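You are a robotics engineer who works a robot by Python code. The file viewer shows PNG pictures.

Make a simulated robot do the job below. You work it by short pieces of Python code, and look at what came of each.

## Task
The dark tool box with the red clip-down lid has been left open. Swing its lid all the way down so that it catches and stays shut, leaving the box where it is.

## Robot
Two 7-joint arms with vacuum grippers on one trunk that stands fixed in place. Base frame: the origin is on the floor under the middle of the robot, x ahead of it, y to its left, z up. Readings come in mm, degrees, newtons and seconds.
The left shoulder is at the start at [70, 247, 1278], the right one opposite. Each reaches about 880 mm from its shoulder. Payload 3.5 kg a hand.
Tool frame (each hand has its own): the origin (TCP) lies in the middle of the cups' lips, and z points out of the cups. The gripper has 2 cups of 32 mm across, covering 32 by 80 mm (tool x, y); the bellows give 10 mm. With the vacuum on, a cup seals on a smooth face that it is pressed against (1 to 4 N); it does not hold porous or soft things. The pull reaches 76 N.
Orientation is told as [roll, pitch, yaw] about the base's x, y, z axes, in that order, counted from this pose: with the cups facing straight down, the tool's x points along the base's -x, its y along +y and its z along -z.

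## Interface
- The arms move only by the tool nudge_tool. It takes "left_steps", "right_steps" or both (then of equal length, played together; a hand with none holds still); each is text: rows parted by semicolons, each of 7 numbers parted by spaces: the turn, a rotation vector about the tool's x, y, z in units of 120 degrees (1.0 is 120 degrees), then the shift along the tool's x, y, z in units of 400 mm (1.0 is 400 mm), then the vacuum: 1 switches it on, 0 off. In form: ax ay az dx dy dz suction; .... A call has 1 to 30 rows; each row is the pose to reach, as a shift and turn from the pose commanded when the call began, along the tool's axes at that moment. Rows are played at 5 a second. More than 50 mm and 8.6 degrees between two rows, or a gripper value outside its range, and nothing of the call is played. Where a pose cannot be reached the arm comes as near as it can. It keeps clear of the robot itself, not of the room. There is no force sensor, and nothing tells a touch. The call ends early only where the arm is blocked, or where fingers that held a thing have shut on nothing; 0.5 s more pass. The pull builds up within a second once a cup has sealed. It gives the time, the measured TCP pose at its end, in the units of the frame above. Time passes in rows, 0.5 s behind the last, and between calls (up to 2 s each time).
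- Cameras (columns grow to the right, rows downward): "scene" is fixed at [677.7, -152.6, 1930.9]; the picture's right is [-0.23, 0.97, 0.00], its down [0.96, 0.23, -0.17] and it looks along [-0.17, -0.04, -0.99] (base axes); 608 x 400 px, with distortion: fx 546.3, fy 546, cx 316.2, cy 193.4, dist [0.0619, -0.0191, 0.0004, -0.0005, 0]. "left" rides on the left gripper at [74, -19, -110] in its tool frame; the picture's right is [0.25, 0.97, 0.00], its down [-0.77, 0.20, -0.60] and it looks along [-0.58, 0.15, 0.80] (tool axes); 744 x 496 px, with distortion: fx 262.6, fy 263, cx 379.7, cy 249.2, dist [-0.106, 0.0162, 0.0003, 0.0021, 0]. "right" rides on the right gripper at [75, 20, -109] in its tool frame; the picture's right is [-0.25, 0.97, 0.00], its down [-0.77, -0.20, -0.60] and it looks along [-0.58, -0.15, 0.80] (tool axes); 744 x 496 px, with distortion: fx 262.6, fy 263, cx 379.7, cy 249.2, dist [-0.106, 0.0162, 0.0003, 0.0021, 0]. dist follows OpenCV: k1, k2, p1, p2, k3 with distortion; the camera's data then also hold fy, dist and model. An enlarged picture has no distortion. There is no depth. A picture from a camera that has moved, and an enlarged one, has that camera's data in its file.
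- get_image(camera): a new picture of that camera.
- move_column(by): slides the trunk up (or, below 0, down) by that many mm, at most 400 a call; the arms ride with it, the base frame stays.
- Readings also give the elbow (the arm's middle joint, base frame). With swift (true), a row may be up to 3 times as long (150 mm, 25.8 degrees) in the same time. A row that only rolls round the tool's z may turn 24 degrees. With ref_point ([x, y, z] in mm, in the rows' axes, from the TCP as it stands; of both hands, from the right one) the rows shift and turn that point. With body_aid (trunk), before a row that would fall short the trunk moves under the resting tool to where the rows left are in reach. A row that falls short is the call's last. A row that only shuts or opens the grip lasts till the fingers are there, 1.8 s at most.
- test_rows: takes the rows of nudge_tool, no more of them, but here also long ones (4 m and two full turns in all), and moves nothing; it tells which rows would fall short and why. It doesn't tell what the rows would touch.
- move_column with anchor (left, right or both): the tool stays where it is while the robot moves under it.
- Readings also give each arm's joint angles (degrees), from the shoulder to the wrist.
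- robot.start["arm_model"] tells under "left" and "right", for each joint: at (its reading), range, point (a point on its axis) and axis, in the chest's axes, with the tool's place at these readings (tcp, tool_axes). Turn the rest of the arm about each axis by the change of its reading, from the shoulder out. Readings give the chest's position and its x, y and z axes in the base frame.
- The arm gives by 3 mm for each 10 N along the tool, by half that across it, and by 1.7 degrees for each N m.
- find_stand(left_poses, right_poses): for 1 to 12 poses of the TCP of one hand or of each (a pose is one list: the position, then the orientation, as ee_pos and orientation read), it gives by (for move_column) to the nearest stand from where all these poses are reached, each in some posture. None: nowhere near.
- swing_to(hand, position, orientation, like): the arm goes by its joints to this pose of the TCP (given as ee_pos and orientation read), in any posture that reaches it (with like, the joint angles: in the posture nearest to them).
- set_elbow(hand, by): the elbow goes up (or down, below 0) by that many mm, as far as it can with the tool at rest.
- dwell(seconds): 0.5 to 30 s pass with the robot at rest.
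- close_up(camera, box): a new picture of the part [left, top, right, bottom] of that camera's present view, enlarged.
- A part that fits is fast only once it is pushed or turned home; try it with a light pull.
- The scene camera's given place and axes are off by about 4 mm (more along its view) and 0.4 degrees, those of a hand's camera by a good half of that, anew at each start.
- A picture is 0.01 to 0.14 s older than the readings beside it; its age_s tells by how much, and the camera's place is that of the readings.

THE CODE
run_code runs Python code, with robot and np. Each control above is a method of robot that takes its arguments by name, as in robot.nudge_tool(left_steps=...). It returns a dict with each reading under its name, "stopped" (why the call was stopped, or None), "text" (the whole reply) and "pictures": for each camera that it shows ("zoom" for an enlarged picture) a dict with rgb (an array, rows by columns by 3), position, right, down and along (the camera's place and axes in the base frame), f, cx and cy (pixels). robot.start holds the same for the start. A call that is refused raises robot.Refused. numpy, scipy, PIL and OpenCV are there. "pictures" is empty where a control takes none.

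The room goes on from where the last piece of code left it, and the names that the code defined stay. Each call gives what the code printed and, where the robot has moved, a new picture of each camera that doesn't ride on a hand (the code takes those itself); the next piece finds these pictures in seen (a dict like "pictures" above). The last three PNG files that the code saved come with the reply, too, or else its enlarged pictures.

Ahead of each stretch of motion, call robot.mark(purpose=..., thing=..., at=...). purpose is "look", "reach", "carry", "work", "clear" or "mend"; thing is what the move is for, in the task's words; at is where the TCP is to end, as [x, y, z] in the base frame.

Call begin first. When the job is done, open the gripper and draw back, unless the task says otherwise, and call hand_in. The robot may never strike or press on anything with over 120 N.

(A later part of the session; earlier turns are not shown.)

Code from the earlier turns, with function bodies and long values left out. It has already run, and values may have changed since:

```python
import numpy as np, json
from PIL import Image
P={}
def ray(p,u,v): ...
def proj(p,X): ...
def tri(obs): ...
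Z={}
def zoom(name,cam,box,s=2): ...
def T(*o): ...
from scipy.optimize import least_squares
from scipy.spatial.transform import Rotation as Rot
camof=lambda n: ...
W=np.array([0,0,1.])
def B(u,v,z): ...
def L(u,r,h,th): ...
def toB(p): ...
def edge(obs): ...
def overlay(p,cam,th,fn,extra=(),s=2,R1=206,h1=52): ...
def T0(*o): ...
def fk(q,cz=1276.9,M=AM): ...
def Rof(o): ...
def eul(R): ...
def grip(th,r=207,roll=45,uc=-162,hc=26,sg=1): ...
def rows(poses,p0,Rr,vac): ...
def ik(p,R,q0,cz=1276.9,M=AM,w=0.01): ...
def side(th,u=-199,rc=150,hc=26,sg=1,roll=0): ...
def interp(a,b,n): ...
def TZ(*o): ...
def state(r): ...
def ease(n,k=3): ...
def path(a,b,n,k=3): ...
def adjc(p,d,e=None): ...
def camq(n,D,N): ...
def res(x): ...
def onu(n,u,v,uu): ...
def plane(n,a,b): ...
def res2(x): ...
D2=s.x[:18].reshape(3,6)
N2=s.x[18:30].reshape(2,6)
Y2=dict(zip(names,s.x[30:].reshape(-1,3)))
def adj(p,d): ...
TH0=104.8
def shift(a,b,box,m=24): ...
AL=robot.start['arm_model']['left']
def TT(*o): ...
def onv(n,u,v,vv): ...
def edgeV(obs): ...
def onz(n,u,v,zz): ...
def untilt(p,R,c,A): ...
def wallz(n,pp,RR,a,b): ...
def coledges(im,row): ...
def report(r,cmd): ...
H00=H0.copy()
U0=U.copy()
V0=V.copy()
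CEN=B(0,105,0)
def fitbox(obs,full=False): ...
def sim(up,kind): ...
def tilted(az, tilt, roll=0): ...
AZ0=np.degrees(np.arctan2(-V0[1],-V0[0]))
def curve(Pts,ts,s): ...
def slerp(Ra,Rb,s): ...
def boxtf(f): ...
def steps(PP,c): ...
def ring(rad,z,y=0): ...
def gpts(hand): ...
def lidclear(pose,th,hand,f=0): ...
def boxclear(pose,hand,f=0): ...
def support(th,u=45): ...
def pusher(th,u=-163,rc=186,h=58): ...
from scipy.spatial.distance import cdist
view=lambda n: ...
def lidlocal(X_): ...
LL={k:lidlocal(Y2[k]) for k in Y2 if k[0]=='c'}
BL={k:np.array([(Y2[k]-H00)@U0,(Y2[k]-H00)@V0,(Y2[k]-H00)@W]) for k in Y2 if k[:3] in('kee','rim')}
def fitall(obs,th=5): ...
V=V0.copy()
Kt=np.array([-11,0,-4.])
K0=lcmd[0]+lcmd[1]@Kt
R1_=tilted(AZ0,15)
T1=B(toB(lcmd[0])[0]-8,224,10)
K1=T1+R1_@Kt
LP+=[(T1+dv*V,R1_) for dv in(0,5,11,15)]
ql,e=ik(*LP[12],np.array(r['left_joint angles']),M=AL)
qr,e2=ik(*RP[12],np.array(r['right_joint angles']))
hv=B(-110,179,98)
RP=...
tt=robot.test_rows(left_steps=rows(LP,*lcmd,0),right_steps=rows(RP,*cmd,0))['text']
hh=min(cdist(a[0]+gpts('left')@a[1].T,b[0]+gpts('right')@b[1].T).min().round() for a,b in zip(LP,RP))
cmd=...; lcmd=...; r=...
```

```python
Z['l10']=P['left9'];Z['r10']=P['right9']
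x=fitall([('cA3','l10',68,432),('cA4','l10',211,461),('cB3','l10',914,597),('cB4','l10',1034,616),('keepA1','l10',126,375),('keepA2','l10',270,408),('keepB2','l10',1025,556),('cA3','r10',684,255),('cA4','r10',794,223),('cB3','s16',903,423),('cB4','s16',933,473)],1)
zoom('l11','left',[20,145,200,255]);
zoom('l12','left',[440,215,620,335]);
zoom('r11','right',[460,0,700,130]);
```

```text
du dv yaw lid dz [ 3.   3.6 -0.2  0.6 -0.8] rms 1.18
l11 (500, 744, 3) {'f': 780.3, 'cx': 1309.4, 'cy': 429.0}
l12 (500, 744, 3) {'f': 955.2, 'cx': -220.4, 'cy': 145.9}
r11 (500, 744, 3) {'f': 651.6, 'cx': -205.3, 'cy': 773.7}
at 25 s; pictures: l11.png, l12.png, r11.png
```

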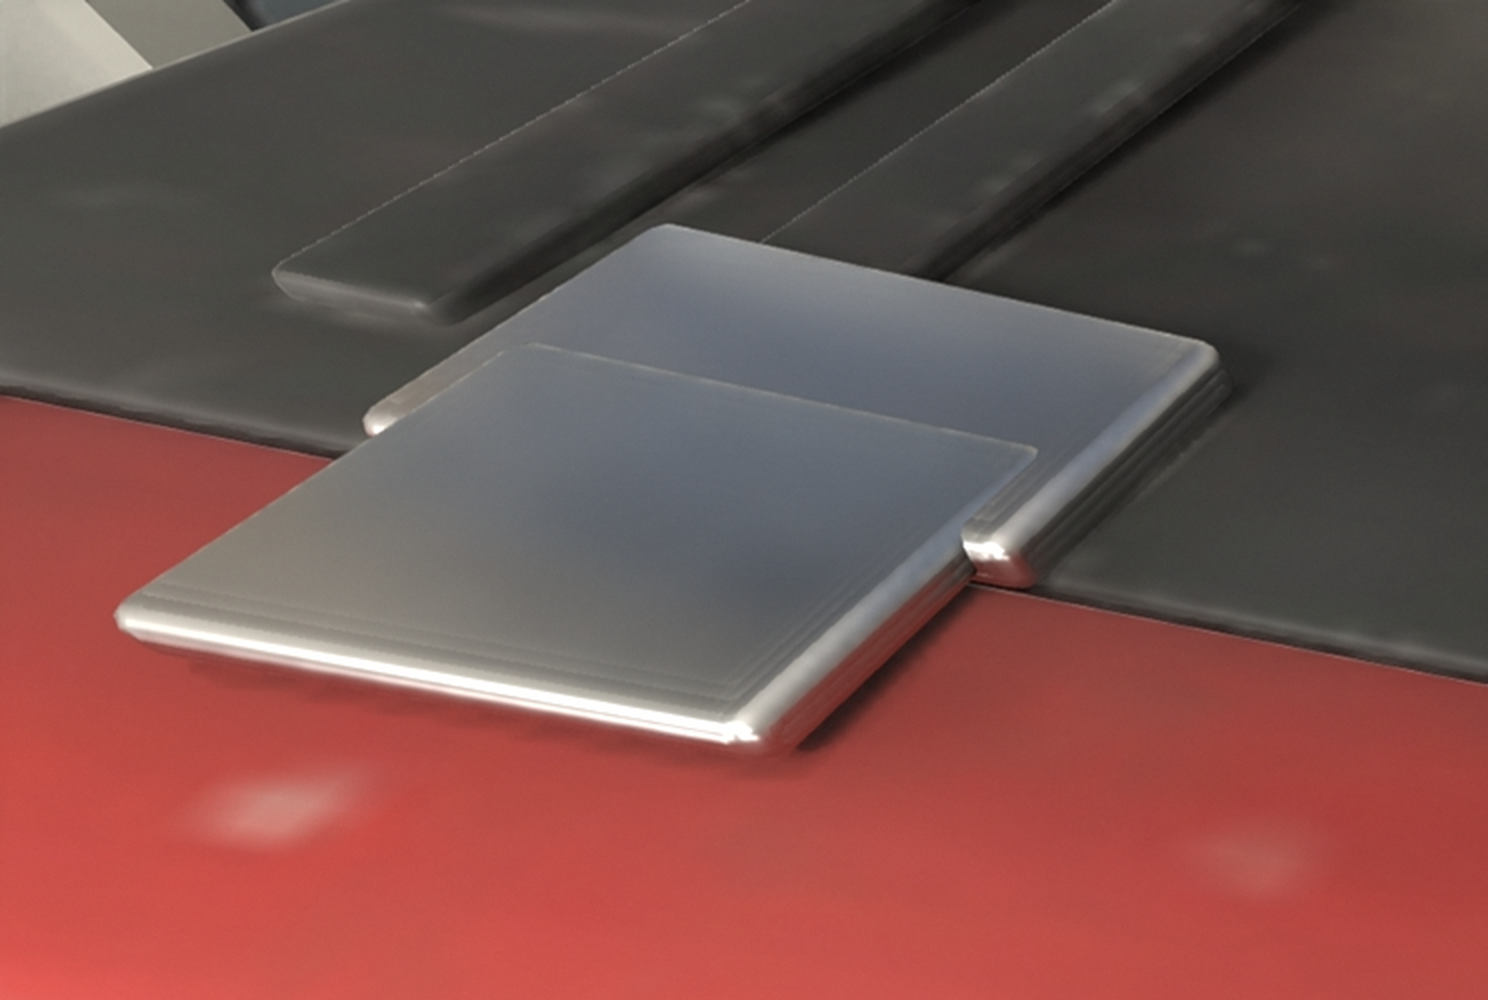

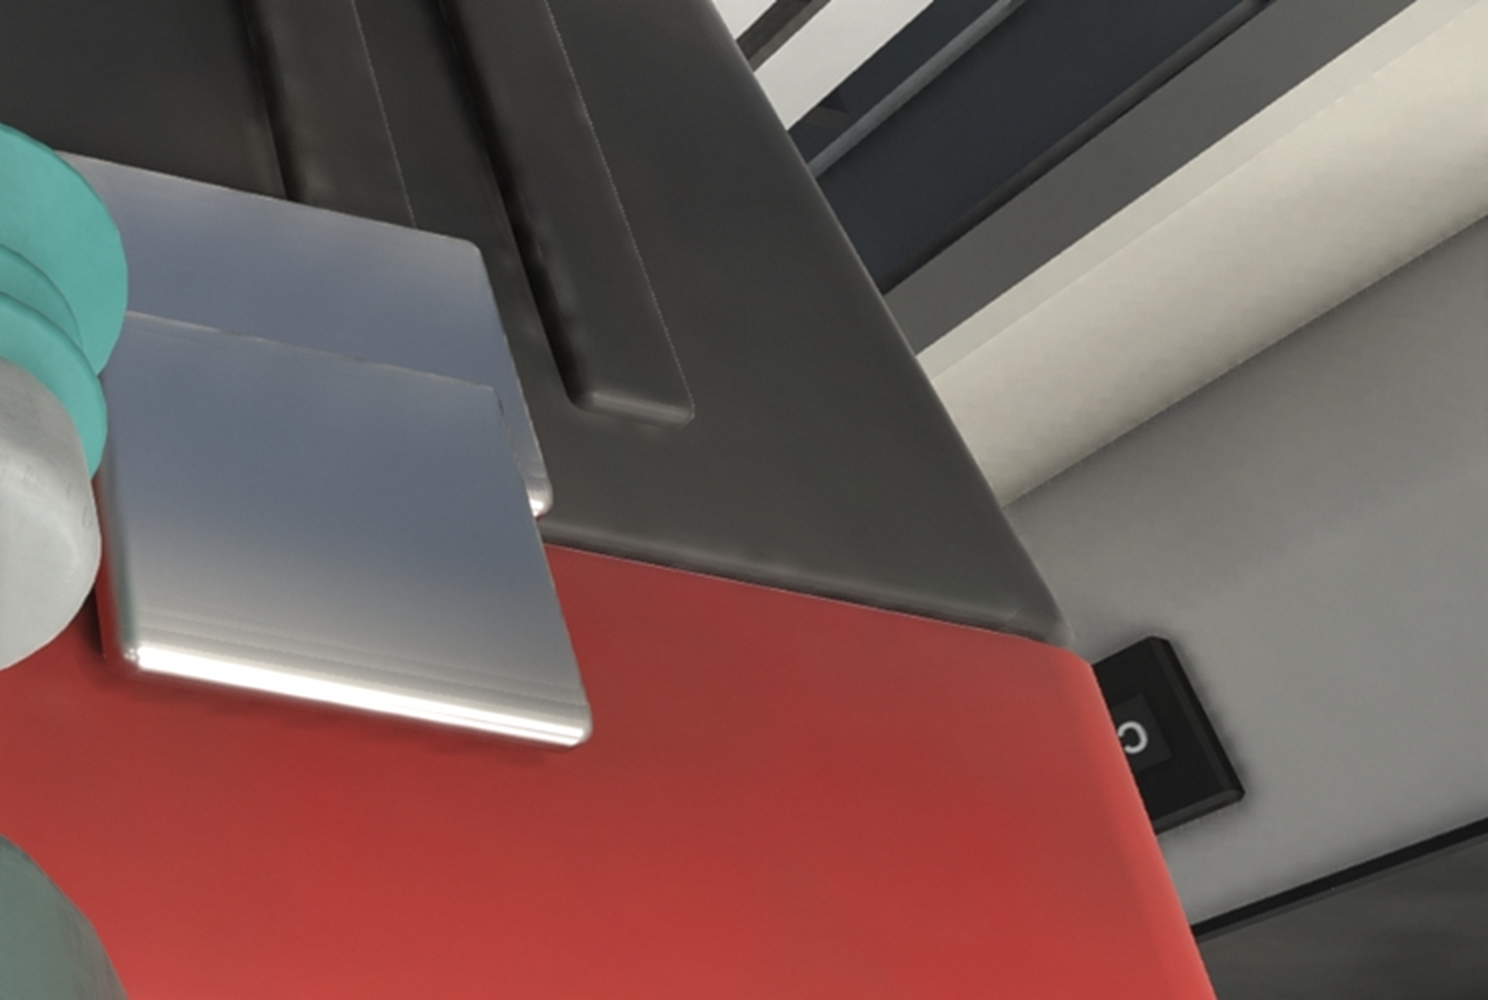

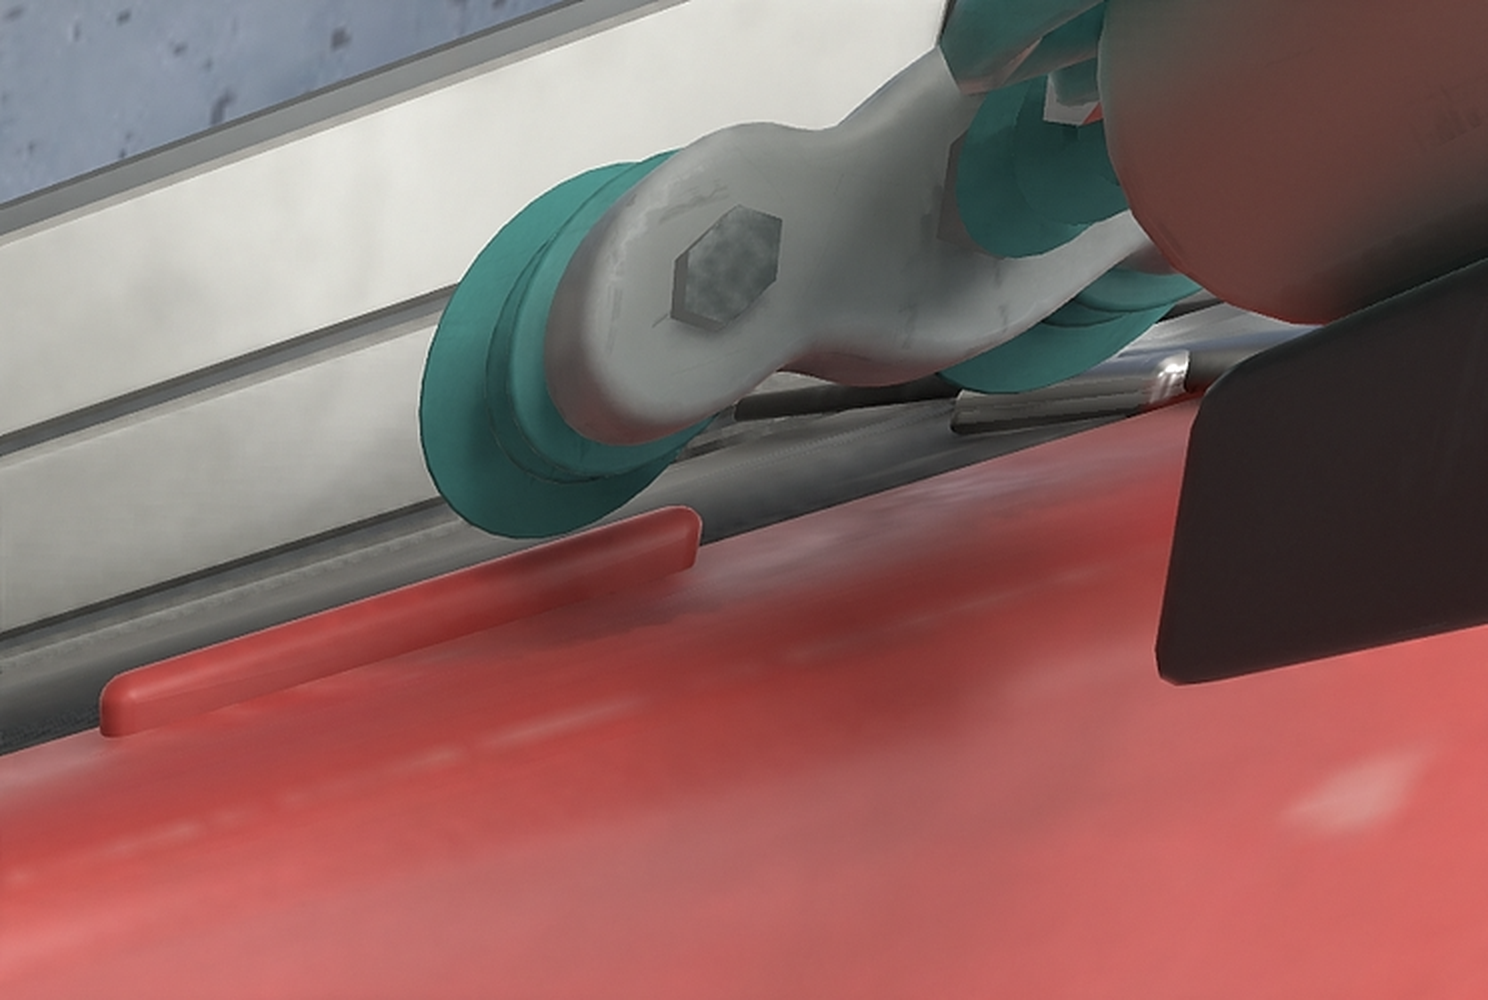

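```python
RP=[(B(-106+(z-42)/56*-4 if z>62 else -107,181,z),cmd[1]) for z in(90,77,66,59,53,48,44,42)]
robot.mark(purpose='work',thing='red lid of the tool box',at=[float(x) for x in RP[-1][0].round()])
r=robot.nudge_tool(right_steps=rows(RP,*cmd,0));cmd=RP[-1]
report(r,cmd)
zoom('l13','left',[20,145,200,255]);
q=robot.get_image(camera='right')['pictures']['right'];Image.fromarray(q['rgb']).resize((1488,992),Image.LANCZOS).save('o1.png')
print('clip',shift(Z['l11']['rgb'],Z['l13']['rgb'],(330,340,420,390)),'keeper',shift(Z['l11']['rgb'],Z['l13']['rgb'],(570,155,630,205)))
```

```text
t 27.1 stopped None | tcp [-107.   180.    47.4] aim [-107.  181.   42.] rot err [ 0.   -0.2   0.05] | chest [-0.7, -0.8, 1279.2] [-0.0007, 0.0005, 1.0] | elbow [-176.7  297.   543.7] | left [568.9, -76.2, 933.0] | q [126.7, -9.4, -6.5, 109.7, -11.1, -16.8, 52.4]
l13 (500, 744, 3) {'f': 780.3, 'cx': 1309.4, 'cy': 429.0}
clip (2.0, 6.5, 0.99) keeper (1.25, 6.0, 1.0)
at 27 s; pictures: scene, l13.png, o1.png
```

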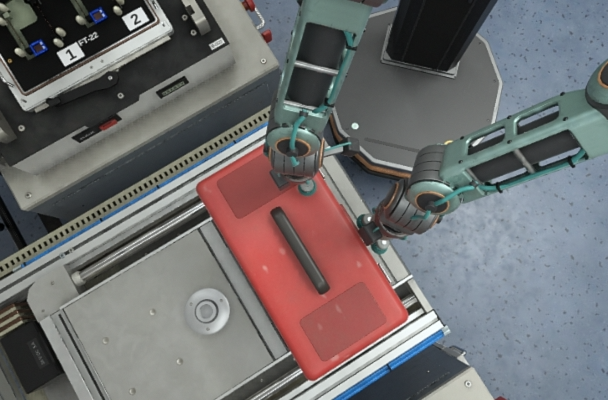

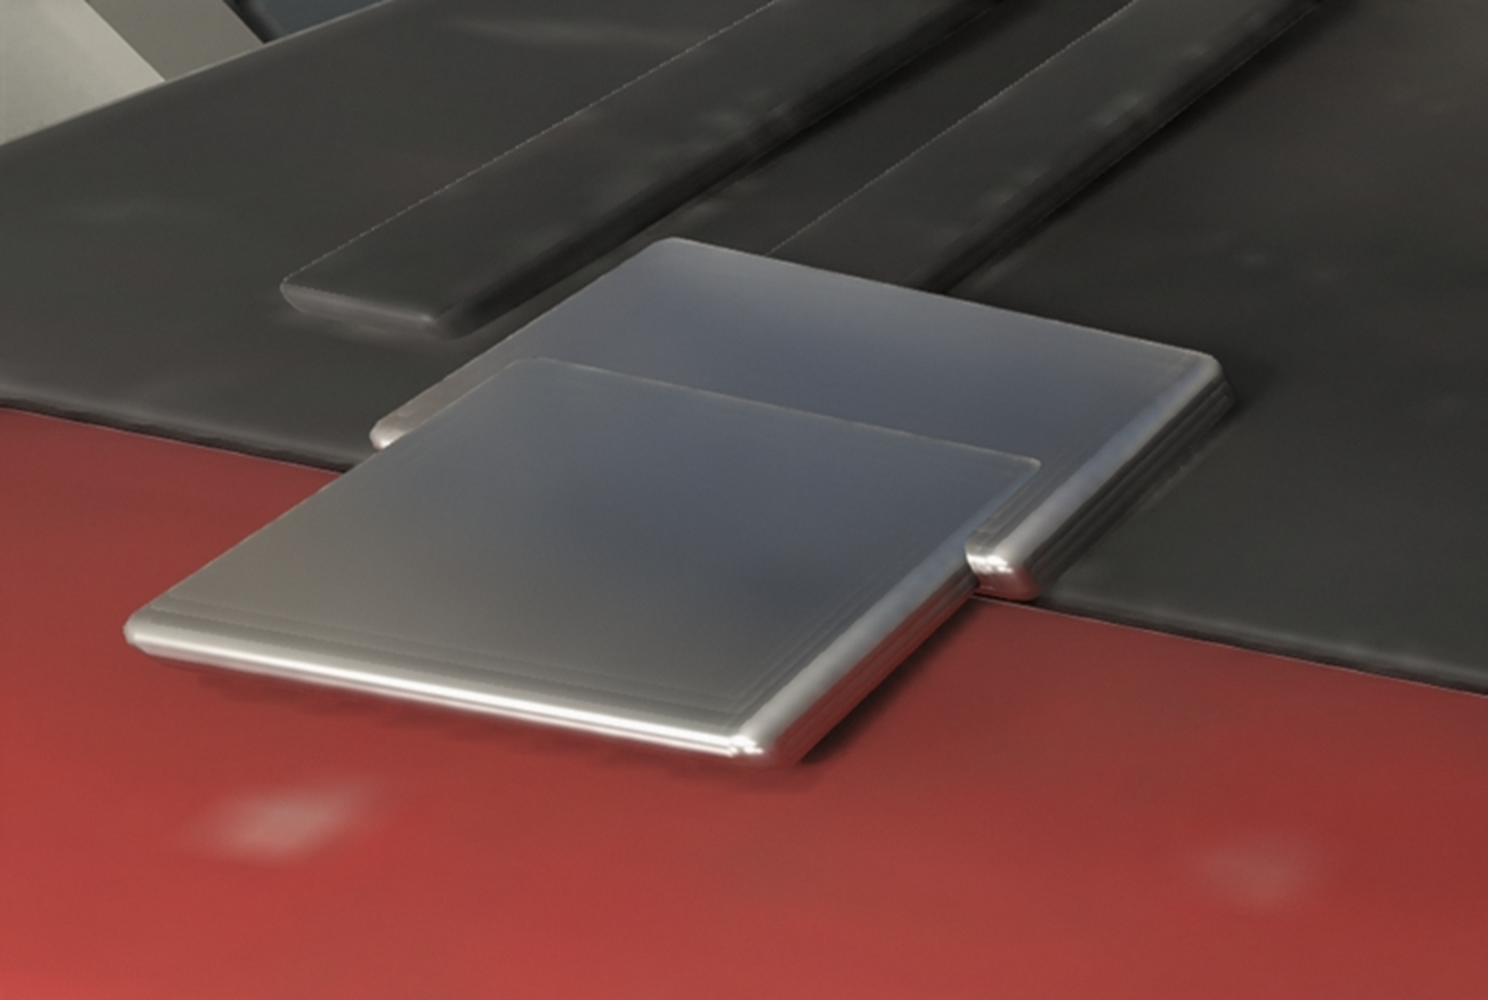

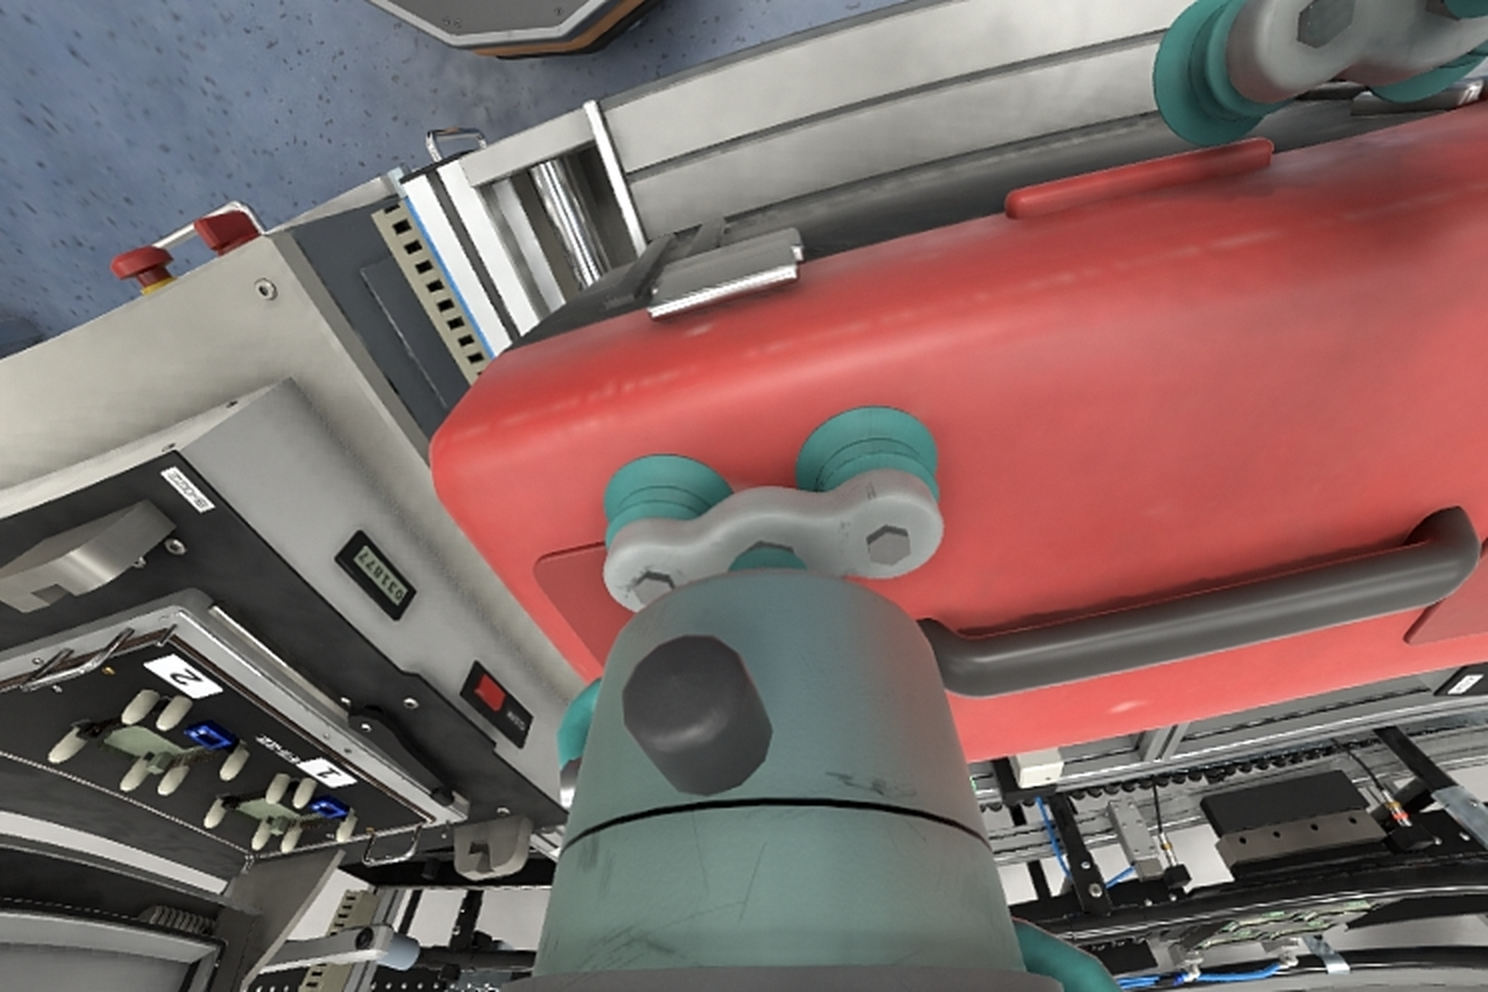

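```python
RP=[(B(-107,181,z),cmd[1]) for z in(38.5,35.5)]
r=robot.nudge_tool(right_steps=rows(RP,*cmd,0));cmd=RP[-1]
report(r,cmd)
zoom('l14','left',[20,145,200,255]);
print('clip',shift(Z['l11']['rgb'],Z['l14']['rgb'],(330,340,420,390)),'keeper',shift(Z['l11']['rgb'],Z['l14']['rgb'],(570,155,630,205)))
```

```text
t 27.7 stopped None | tcp [-106.9  179.9   47.1] aim [-107.   181.    35.5] rot err [-0.2  -0.5   0.15] | chest [-2.9, -0.0, 1278.9] [-0.0018, 0.0009, 1.0] | elbow [-175.1  294.2  542.2] | left [567.8, -78.0, 933.7] | q [126.5, -9.3, -6.5, 109.5, -11.1, -16.7, 52.3]
l14 (500, 744, 3) {'f': 780.3, 'cx': 1309.4, 'cy': 429.0}
clip (12.25, 8.5, 0.99) keeper (7.5, 8.75, 1.0)
at 28 s; pictures: scene, l14.png
```

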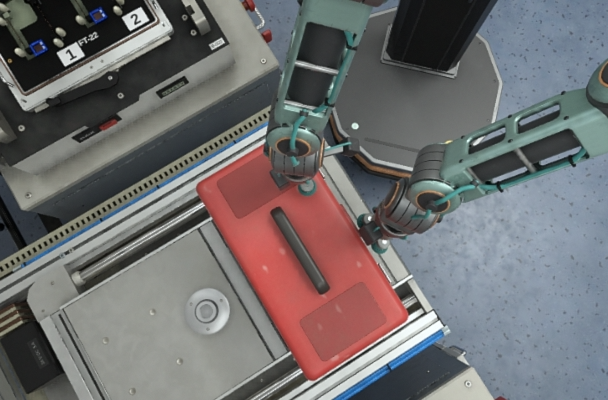

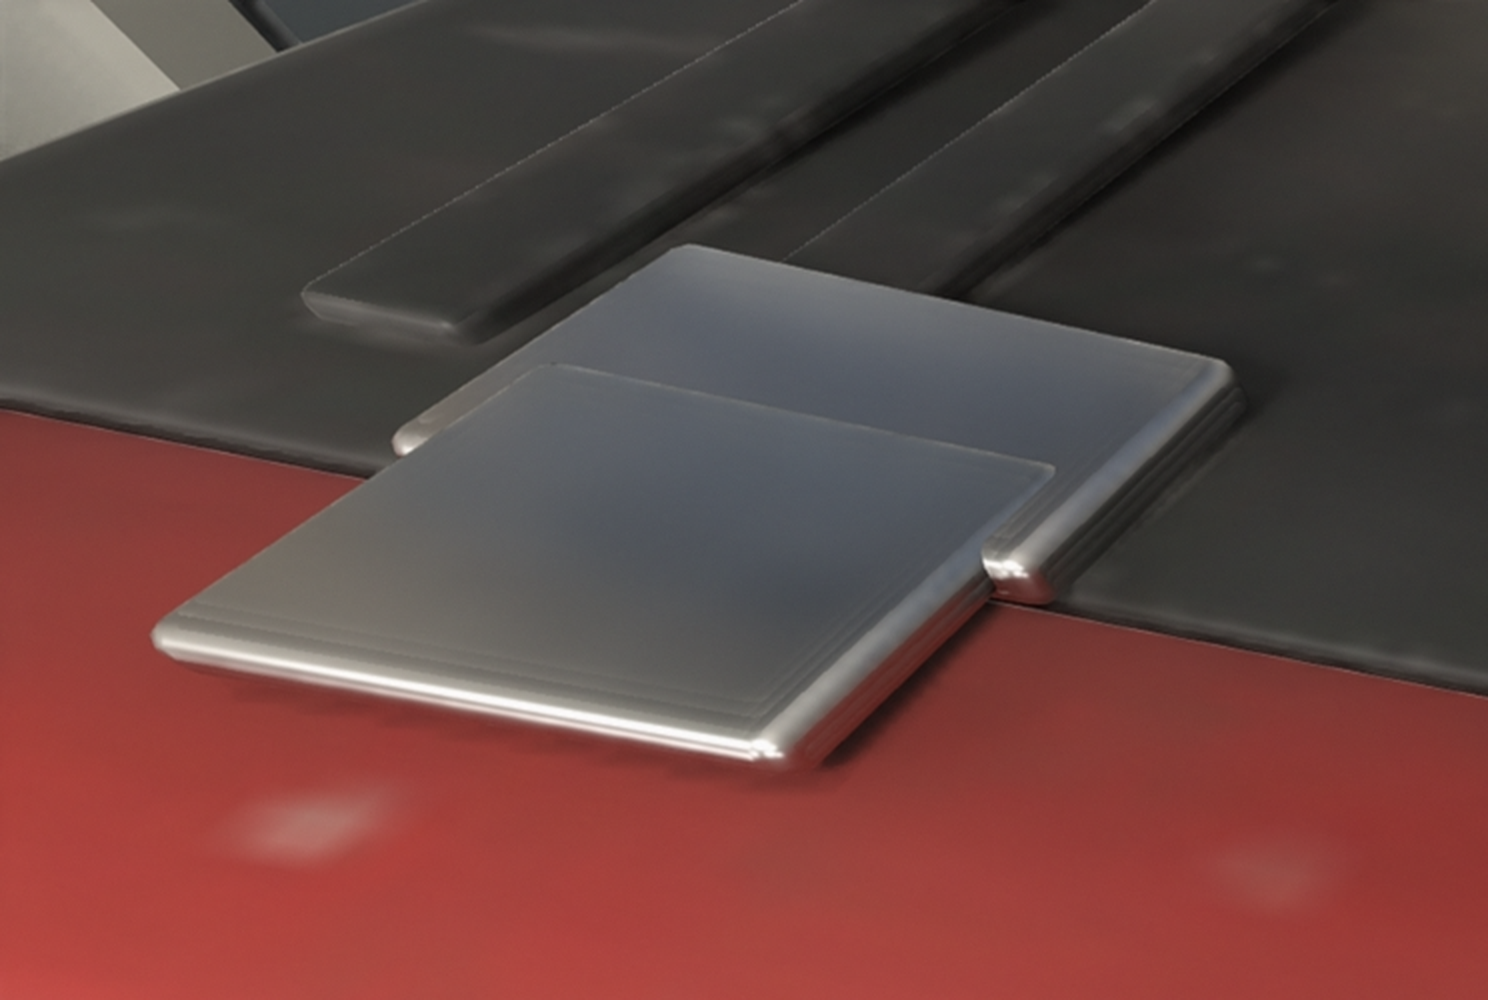

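```python
s_=ease(8,3)
RP=[(curve([cmd[0],B(-107,181,75),B(-135,195,215)],[0,.2,1],t),cmd[1]) for t in s_]
LP=[(curve([lcmd[0],B(48,262,20),B(75,350,135)],[0,.17,1],t),lcmd[1]) for t in s_]
tt=robot.test_rows(left_steps=rows(LP,*lcmd,0),right_steps=rows(RP,*cmd,0))['text'];print(tt)
if tt.startswith('every'):
    robot.mark(purpose='clear',thing='red lid of the tool box',at=[float(x) for x in RP[-1][0].round()])
    r=robot.nudge_tool(left_steps=rows(LP,*lcmd,0),right_steps=rows(RP,*cmd,0));cmd=RP[-1];lcmd=LP[-1]
    report(r,cmd)
    q=robot.get_image(camera='left')['pictures']['left']
    w=proj(q,[B(-215,210,60),B(-215,210,-60),B(20,210,60),B(20,210,-60)]);zoom('l15','left',[int(w[:,0].min()),int(w[:,1].min()),int(w[:,0].max()),int(w[:,1].max())])
    q=robot.get_image(camera='right')['pictures']['right'];overlay(q,3,0,'o1.png',R1=208)
    zoom('s17','scene',[90,110,450,400]);overlay(Z['s17'],0,0,'s17.png',R1=208)
```

```text
every row is in reach
t 29.8 stopped None | tcp [-136.2  196.7  216.1] aim [-135.  195.  215.] rot err [ 0.1  -0.2   0.15] | chest [0.2, -0.1, 1277.2] [0.0, 0.0001, 1.0] | elbow [-255.9  381.   655.3] | left [511.6, 22.0, 1057.0] | q [153.4, -9.9, -8.3, 119.0, -15.0, -34.4, 51.0]
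l15 (500, 744, 3) {'f': 693.3, 'cx': 889.2, 'cy': 390.0}
s17 (397, 608, 3) {'f': 752.5, 'cx': 366.2, 'cy': 114.6}
at 30 s; pictures: scene, l15.png, o1.png, s17.png
```

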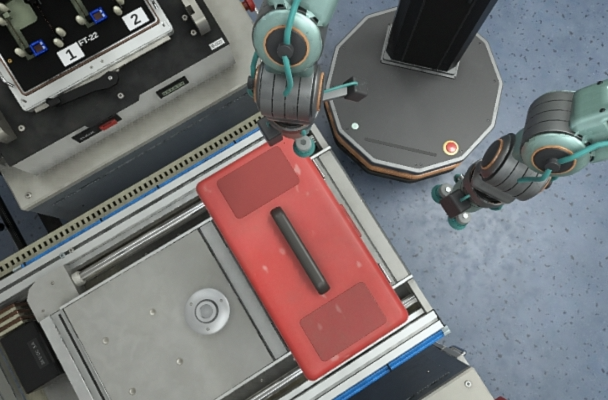

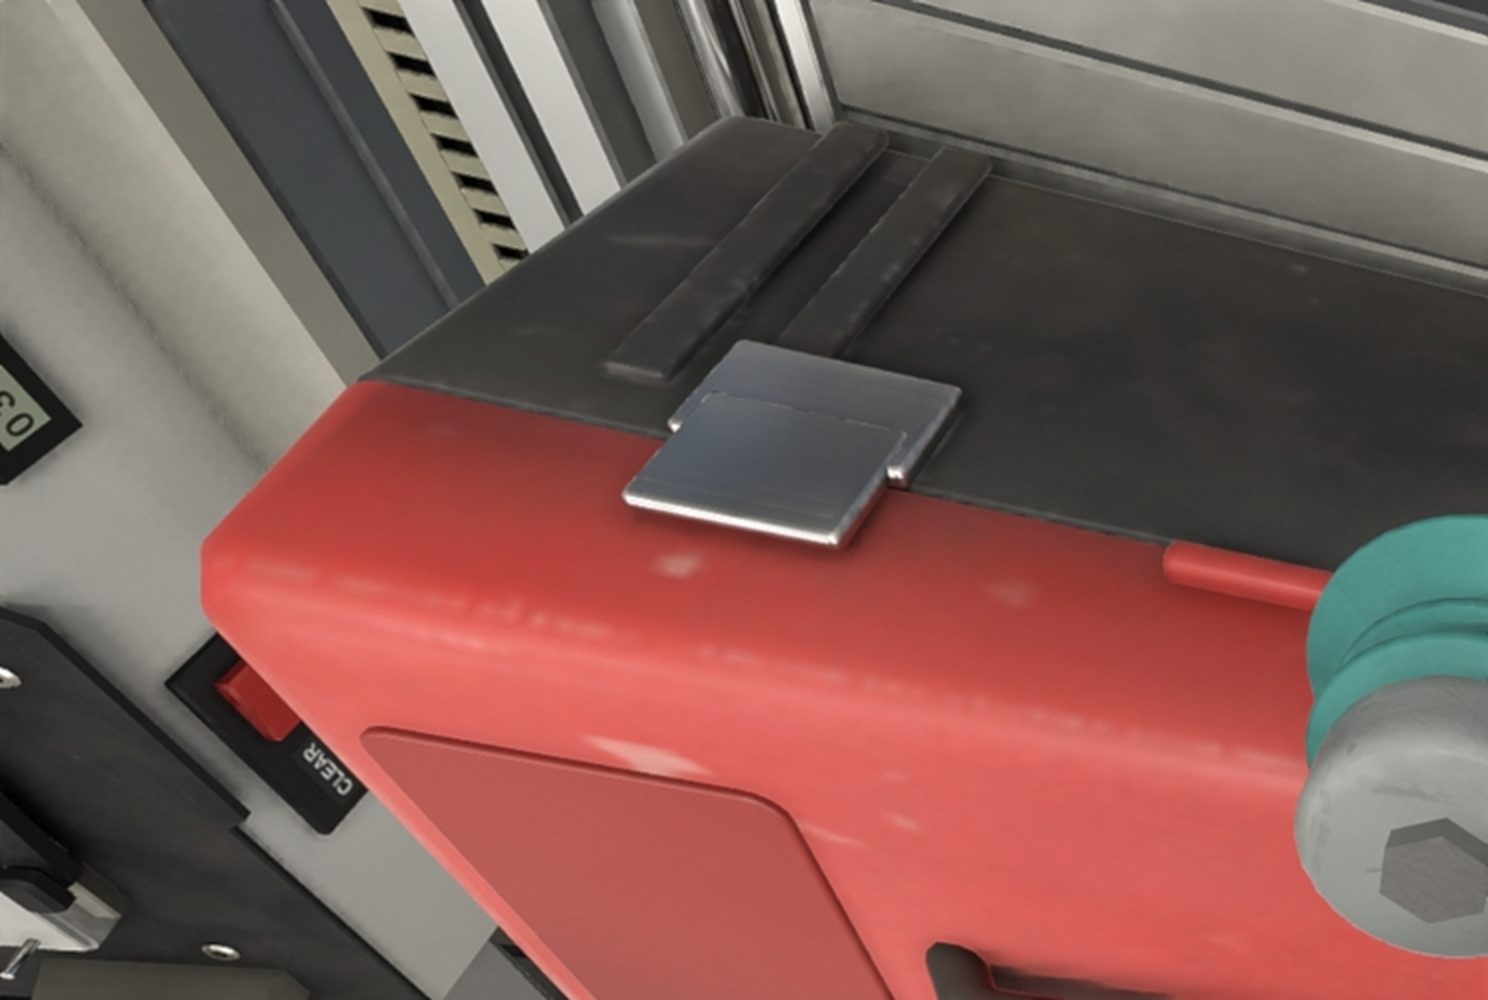

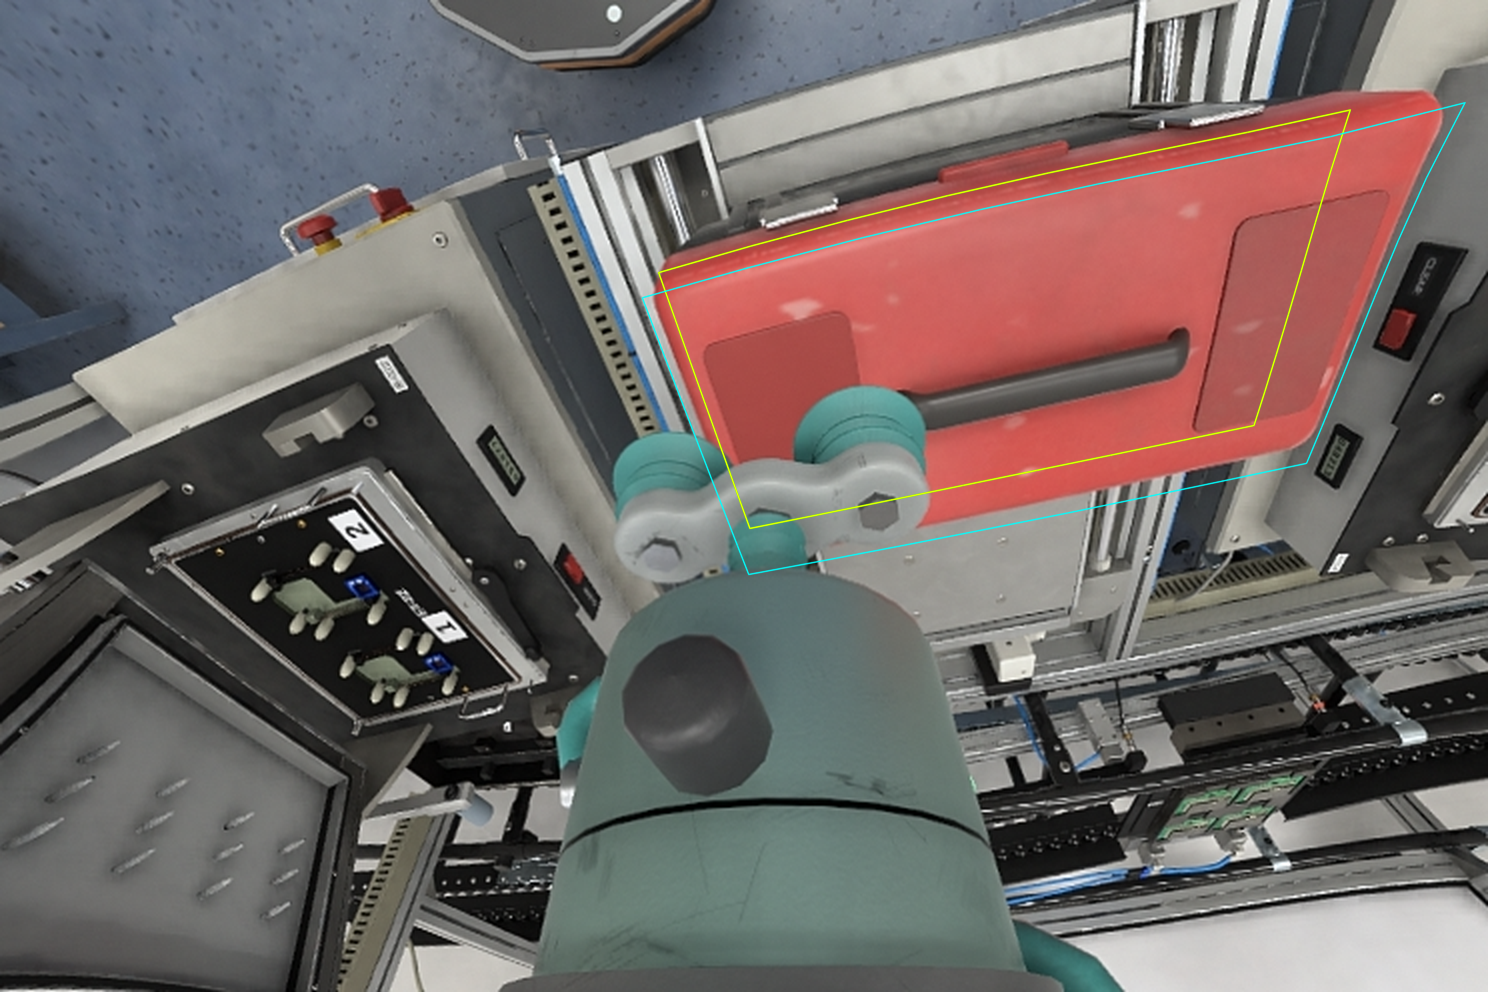

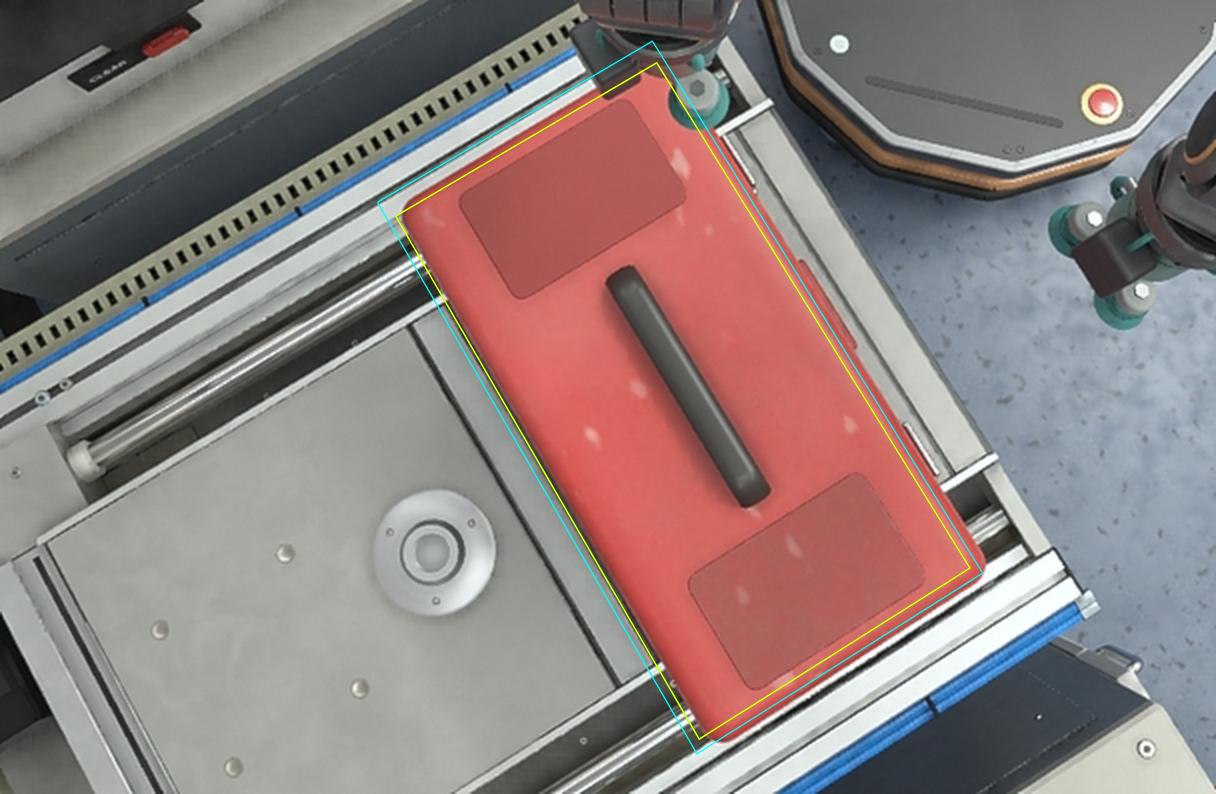

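Request:
hand_in()

```text
Handed in.
```

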